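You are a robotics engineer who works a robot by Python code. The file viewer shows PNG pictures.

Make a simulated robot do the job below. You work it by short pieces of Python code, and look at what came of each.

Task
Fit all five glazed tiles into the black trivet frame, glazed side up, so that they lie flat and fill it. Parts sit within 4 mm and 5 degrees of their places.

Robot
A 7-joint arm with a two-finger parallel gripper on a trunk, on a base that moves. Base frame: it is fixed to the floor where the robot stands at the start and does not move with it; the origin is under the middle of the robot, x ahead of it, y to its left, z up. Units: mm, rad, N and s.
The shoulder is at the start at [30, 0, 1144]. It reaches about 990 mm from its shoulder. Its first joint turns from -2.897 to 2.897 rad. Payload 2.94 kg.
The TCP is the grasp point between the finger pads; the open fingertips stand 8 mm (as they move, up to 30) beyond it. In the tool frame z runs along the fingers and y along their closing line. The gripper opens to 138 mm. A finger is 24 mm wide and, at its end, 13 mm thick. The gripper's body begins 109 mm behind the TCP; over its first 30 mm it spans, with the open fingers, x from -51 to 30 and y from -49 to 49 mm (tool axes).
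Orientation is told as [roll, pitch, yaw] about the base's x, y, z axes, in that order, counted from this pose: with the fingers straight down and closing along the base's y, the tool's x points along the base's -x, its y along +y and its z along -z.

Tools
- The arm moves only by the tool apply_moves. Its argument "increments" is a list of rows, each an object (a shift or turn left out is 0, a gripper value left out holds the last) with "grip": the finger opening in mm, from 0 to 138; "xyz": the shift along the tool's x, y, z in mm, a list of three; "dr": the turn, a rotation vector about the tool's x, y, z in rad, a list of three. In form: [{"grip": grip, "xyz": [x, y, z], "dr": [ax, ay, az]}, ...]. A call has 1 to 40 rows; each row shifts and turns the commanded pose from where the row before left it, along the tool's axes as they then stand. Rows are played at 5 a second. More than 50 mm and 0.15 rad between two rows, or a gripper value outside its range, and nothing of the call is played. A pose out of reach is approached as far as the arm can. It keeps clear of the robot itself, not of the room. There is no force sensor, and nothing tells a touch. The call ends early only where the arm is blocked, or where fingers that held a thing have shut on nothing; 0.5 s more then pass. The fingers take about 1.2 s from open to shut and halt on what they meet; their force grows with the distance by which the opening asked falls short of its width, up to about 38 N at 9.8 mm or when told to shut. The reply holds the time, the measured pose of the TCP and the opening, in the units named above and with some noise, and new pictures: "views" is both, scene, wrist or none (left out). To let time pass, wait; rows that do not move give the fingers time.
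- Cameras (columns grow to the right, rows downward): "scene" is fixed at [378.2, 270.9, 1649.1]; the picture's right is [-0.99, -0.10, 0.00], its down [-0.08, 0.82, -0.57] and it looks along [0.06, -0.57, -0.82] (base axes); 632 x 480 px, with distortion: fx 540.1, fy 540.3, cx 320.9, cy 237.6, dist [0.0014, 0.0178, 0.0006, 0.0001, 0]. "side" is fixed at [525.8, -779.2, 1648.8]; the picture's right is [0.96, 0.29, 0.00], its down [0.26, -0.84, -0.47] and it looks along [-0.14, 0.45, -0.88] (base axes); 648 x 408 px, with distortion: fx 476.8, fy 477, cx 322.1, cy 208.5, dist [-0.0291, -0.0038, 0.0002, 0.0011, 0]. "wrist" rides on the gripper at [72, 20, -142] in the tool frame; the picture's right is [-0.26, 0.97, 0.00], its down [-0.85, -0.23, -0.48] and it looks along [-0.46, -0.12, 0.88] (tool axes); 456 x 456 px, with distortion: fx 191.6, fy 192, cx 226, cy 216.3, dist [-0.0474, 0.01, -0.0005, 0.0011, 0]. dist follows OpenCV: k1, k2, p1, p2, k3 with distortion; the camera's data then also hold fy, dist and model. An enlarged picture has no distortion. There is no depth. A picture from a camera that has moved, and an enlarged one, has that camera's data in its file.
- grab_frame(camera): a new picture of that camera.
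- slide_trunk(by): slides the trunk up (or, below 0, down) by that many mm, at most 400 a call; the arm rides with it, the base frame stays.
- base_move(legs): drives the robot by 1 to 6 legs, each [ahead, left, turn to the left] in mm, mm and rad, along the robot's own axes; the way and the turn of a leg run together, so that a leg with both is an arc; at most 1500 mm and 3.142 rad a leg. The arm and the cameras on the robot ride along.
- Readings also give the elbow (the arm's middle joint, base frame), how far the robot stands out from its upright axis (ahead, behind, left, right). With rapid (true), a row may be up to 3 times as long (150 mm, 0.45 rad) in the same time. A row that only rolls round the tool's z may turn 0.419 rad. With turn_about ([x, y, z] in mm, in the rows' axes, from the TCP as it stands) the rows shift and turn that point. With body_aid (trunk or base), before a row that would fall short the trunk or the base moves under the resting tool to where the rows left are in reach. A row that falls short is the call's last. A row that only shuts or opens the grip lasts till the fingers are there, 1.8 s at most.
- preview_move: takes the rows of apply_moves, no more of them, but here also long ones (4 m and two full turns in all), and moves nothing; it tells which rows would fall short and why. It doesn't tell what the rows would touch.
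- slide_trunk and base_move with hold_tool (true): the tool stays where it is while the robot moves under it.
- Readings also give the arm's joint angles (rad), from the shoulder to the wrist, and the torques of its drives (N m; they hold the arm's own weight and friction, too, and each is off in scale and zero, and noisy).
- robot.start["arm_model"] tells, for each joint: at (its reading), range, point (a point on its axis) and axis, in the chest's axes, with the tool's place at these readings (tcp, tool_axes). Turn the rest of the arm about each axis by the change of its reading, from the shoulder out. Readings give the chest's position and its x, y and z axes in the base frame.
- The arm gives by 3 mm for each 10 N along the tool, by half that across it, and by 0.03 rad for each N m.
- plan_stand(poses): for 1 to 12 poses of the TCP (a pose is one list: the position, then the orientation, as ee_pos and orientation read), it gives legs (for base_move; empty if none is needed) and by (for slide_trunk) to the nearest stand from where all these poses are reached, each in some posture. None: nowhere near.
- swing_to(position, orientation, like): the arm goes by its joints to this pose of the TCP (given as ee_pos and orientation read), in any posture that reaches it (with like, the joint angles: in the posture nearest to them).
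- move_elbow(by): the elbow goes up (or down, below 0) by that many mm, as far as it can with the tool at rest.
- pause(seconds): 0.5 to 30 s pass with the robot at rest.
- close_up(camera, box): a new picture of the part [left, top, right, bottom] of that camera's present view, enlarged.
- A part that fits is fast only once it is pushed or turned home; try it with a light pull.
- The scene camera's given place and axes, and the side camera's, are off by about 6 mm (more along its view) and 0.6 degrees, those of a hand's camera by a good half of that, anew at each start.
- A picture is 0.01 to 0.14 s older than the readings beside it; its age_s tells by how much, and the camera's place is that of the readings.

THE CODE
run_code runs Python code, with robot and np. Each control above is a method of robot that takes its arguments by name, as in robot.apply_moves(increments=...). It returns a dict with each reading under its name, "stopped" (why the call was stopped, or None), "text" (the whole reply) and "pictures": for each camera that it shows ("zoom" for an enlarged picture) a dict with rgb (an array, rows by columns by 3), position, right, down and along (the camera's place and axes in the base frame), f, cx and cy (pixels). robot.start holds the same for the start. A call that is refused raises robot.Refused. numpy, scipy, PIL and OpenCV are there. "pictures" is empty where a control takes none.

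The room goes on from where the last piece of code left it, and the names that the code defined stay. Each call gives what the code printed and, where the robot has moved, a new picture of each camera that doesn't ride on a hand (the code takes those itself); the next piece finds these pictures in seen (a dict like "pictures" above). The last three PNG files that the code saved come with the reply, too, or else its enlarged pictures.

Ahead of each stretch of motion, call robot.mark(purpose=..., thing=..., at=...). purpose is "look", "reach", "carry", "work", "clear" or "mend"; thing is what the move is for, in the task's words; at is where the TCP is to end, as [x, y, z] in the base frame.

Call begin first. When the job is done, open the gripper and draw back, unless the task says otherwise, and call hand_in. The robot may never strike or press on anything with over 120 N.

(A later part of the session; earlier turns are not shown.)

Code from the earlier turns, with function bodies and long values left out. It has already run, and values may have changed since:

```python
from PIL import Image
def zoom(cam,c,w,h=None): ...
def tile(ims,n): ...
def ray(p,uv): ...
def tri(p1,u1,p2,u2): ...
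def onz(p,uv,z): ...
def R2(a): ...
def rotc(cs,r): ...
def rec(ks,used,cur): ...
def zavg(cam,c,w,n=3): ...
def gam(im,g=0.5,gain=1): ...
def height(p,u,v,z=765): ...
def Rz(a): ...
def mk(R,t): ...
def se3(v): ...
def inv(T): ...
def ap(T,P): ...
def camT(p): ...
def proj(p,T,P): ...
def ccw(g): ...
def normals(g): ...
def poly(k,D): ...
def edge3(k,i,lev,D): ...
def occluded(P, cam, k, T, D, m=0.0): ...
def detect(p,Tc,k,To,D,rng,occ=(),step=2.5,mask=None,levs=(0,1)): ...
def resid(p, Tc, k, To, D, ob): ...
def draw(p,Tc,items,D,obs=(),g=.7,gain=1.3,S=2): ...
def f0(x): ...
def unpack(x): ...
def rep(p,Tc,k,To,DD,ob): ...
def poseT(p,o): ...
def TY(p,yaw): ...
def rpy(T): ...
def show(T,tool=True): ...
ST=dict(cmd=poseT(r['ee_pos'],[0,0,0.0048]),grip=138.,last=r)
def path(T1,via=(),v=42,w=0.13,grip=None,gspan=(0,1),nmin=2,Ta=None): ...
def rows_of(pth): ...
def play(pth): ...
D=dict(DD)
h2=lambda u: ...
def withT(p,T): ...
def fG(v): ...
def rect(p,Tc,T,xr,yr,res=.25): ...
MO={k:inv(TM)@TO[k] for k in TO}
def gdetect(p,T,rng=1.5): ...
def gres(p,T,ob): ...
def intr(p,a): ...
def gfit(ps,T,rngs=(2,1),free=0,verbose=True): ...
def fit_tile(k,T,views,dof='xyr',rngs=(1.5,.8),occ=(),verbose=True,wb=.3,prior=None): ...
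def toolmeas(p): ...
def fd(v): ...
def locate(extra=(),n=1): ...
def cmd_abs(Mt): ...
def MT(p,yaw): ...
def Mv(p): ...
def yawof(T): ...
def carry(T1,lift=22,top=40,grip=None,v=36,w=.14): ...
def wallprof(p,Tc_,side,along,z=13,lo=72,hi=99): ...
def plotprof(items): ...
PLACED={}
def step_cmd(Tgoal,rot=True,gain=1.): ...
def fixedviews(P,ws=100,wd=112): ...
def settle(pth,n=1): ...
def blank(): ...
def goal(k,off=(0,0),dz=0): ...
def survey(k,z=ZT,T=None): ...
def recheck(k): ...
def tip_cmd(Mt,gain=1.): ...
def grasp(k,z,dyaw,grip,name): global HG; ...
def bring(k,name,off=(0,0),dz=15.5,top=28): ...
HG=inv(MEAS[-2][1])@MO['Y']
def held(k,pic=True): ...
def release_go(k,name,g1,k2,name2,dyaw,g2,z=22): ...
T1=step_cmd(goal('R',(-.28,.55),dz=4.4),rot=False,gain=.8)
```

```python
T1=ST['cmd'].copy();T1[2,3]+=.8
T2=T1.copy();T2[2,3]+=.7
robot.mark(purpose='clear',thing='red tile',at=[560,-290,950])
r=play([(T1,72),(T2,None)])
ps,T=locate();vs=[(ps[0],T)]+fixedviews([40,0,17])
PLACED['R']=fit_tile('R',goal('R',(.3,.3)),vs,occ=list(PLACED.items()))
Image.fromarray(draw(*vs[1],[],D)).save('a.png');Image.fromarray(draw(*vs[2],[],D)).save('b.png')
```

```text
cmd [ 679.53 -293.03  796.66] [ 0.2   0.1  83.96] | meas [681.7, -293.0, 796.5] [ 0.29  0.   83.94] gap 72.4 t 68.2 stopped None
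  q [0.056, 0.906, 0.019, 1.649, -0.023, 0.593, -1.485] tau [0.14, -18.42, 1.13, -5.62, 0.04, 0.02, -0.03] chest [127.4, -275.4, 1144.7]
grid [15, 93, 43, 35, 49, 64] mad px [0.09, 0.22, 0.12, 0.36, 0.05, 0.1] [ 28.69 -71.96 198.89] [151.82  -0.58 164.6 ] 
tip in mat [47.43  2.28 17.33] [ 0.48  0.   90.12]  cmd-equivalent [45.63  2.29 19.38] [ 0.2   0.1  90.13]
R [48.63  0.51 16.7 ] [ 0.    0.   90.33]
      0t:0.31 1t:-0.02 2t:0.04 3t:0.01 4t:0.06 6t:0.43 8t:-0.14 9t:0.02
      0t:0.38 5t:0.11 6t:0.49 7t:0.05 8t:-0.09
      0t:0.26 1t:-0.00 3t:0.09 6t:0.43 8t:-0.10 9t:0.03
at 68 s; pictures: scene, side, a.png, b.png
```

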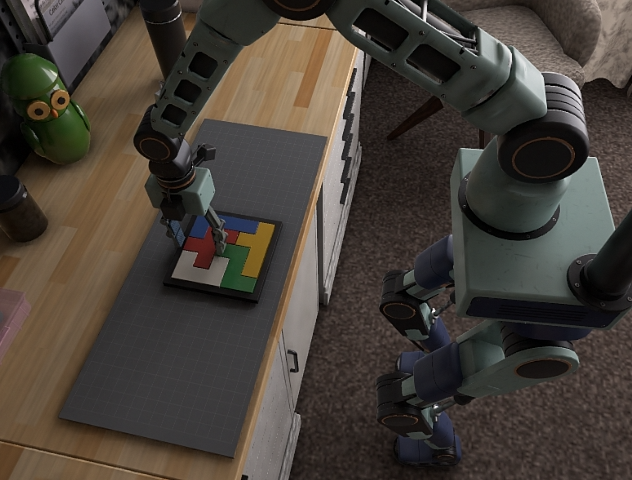

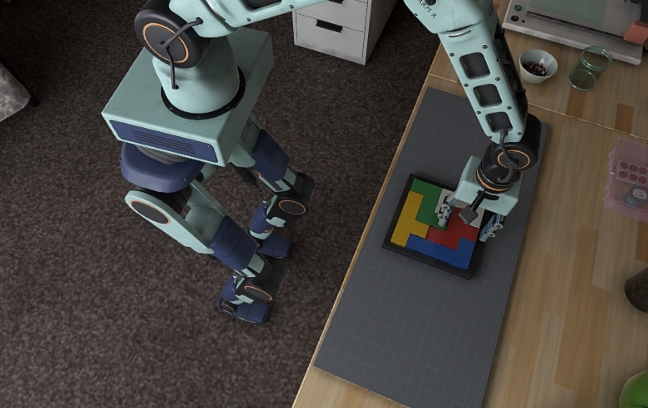

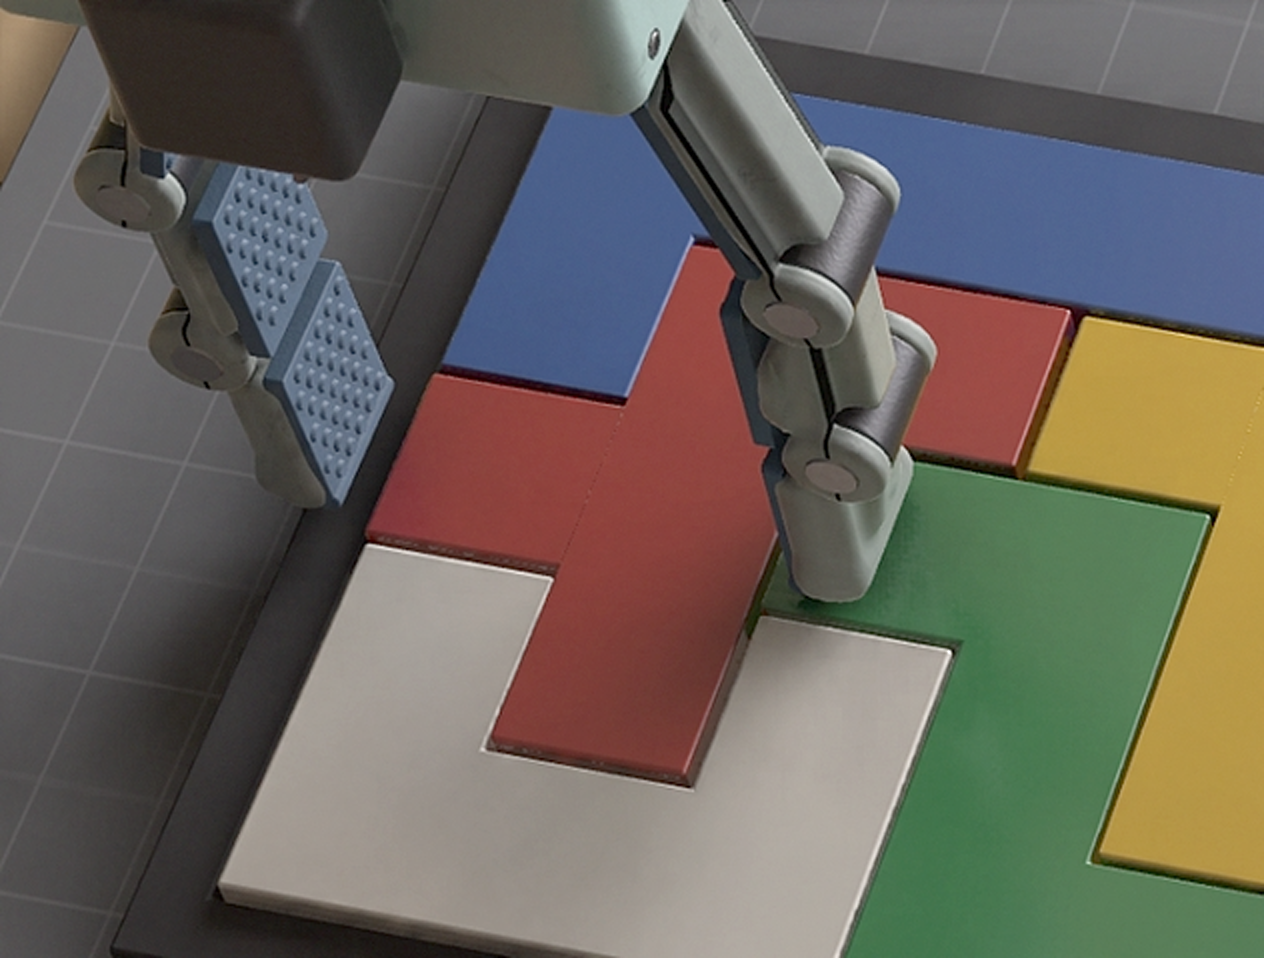

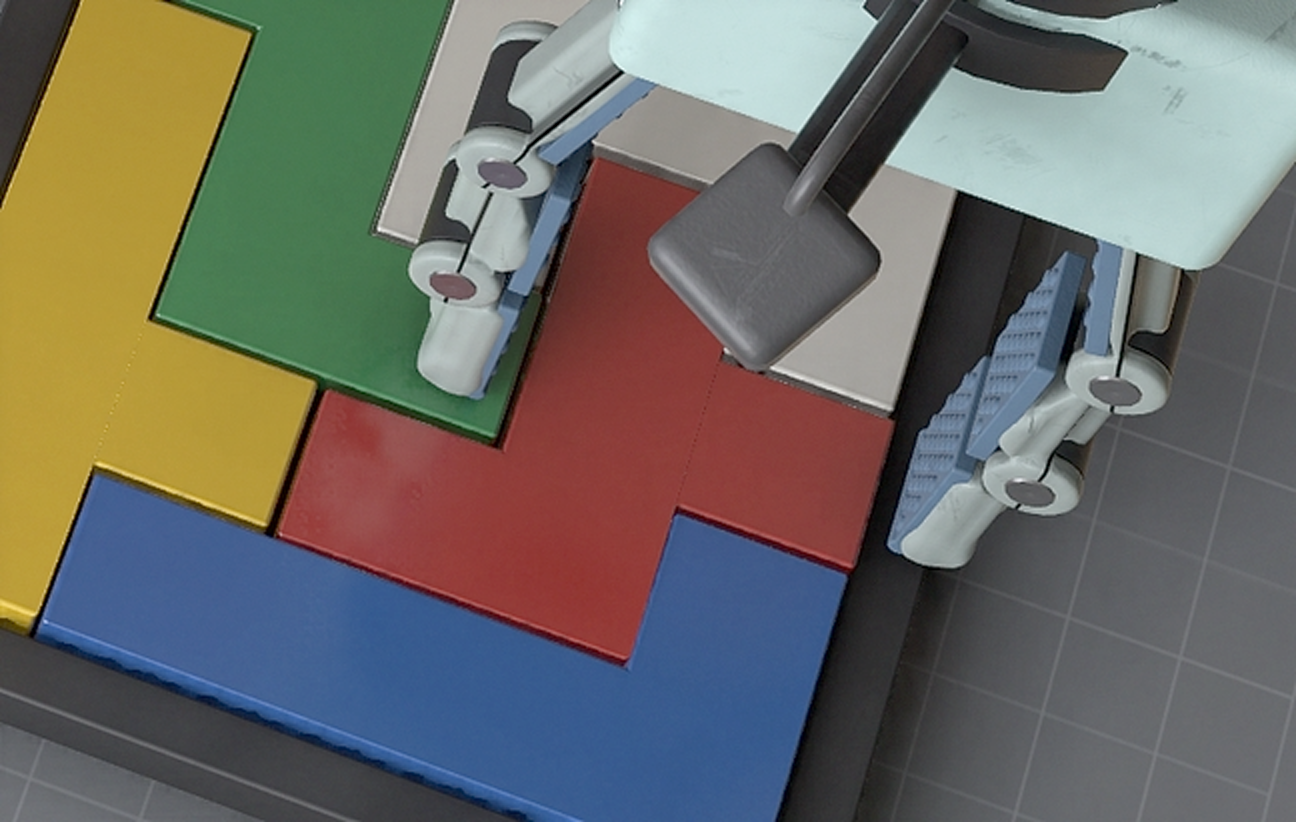

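```python
T1=ST['cmd'].copy();T1[:3,3]=[640,-293,990]
robot.mark(purpose='clear',thing='red tile',at=[640,-293,990])
r=play(path(T1,via=[[679.5,-293,900]],grip=138,gspan=(.1,1)))
vs=fixedviews([0,0,17],140,180)
for k in PLACED:
    v2=fixedviews(PLACED[k][:3,3])
    T=fit_tile(k,PLACED[k],v2,dof='xyzr',occ=[(a,b) for a,b in PLACED.items() if a!=k],verbose=False)
    print(k,T[:3,3]-goal(k)[:3,3],round((yawof(T)-yawof(goal(k))+180)%360-180,2))
Image.fromarray(draw(*vs[0],[('Fo',MO['F'])],D)).save('a.png');Image.fromarray(draw(*vs[1],[],D)).save('b.png')
```

```text
cmd [ 640. -293.  990.] [ 0.2   0.1  83.96] | meas [642.5, -292.8, 991.1] [ 0.06 -0.06 83.82] gap 137.5 t 70.2 stopped None
  q [0.084, 0.459, 0.051, 1.778, -0.026, 0.906, -1.482] tau [1.1, -14.01, 1.28, -7.07, -0.05, 0.06, -0.13] chest [127.4, -275.4, 1144.7]
G [-0.1   0.84  0.05] -0.0
Y [-0.17  0.87  0.19] -0.42
W [-0.58  0.91  0.12] 0.03
B [-0.27  0.3   0.24] -0.12
R [0.79 0.31 0.12] 0.38
at 70 s; pictures: scene, side, a.png, b.png
```

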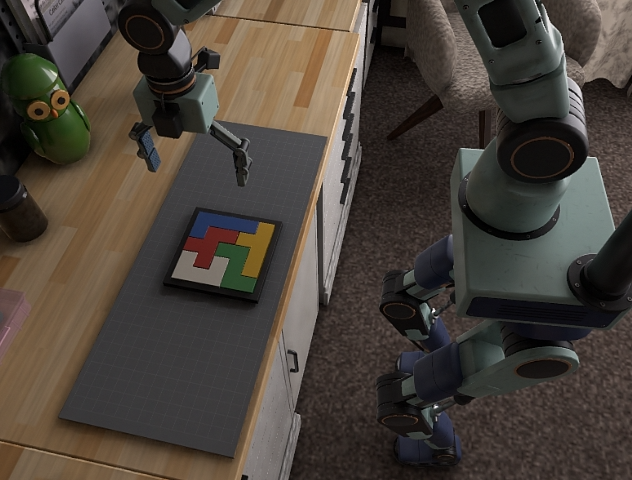

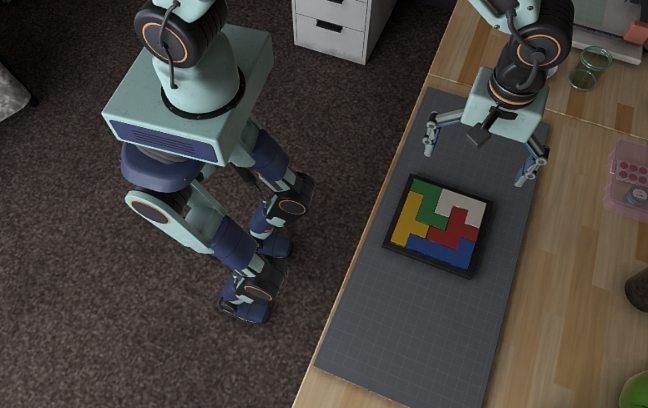

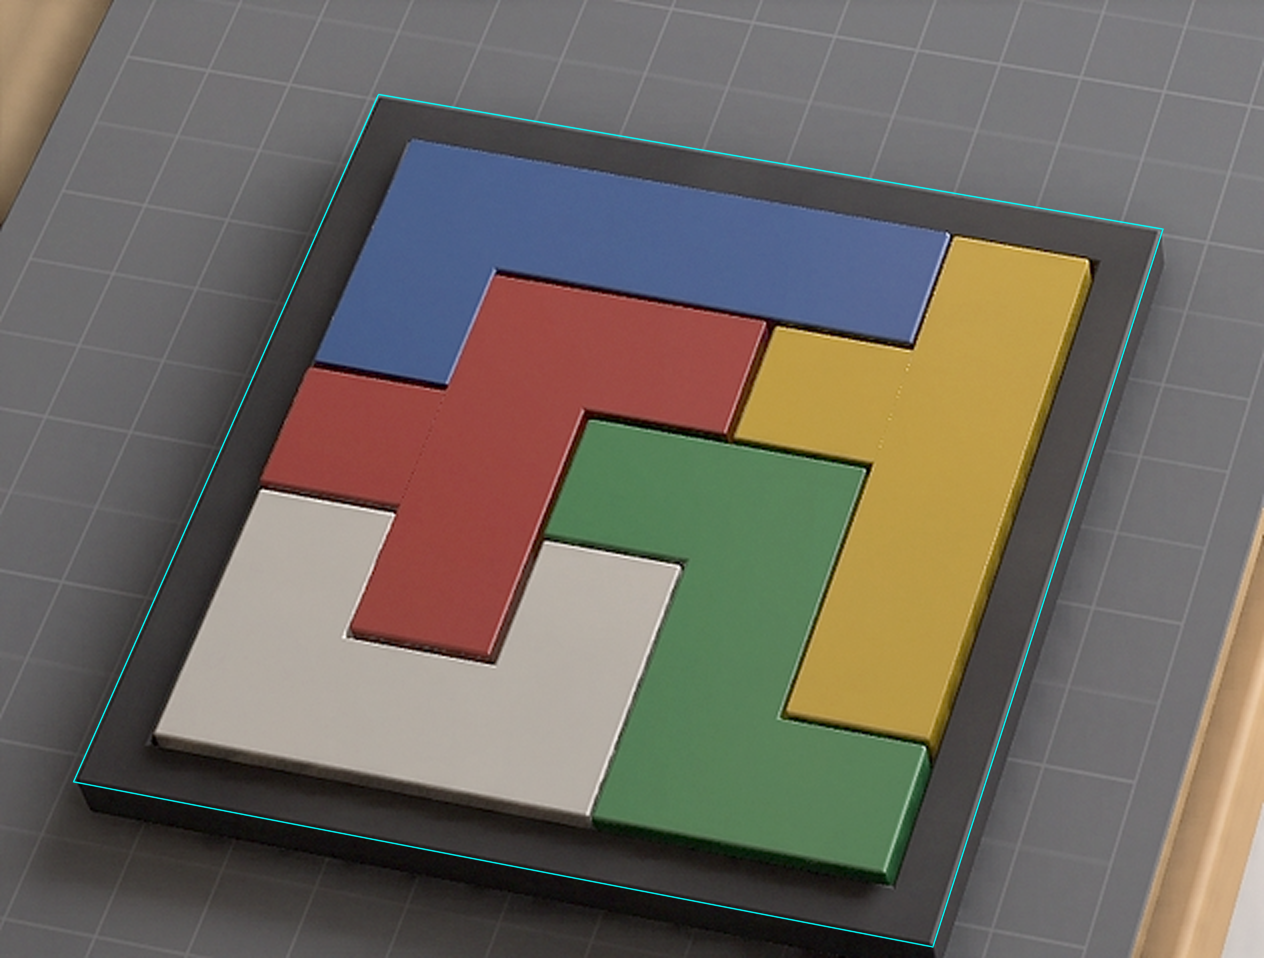

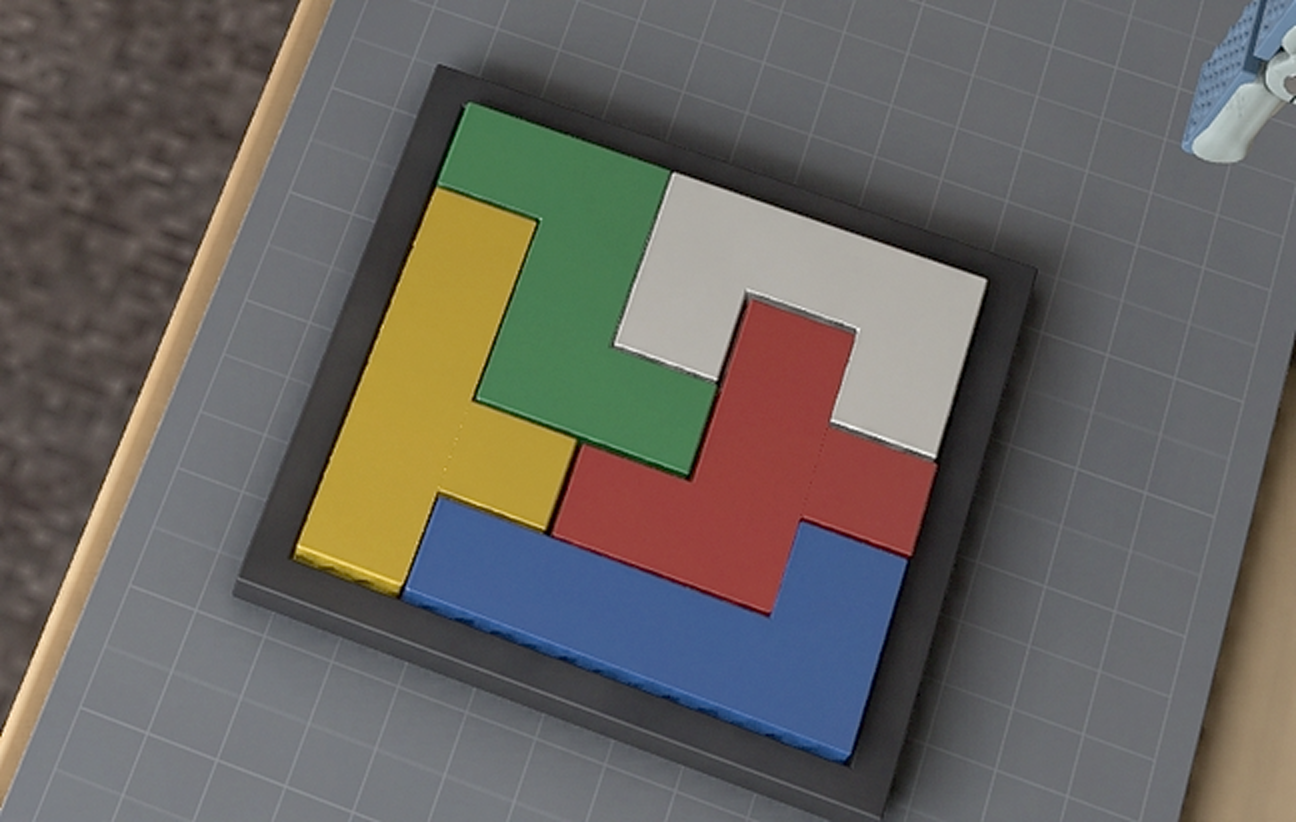

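Request:
hand_in()

```text
Handed in.
```

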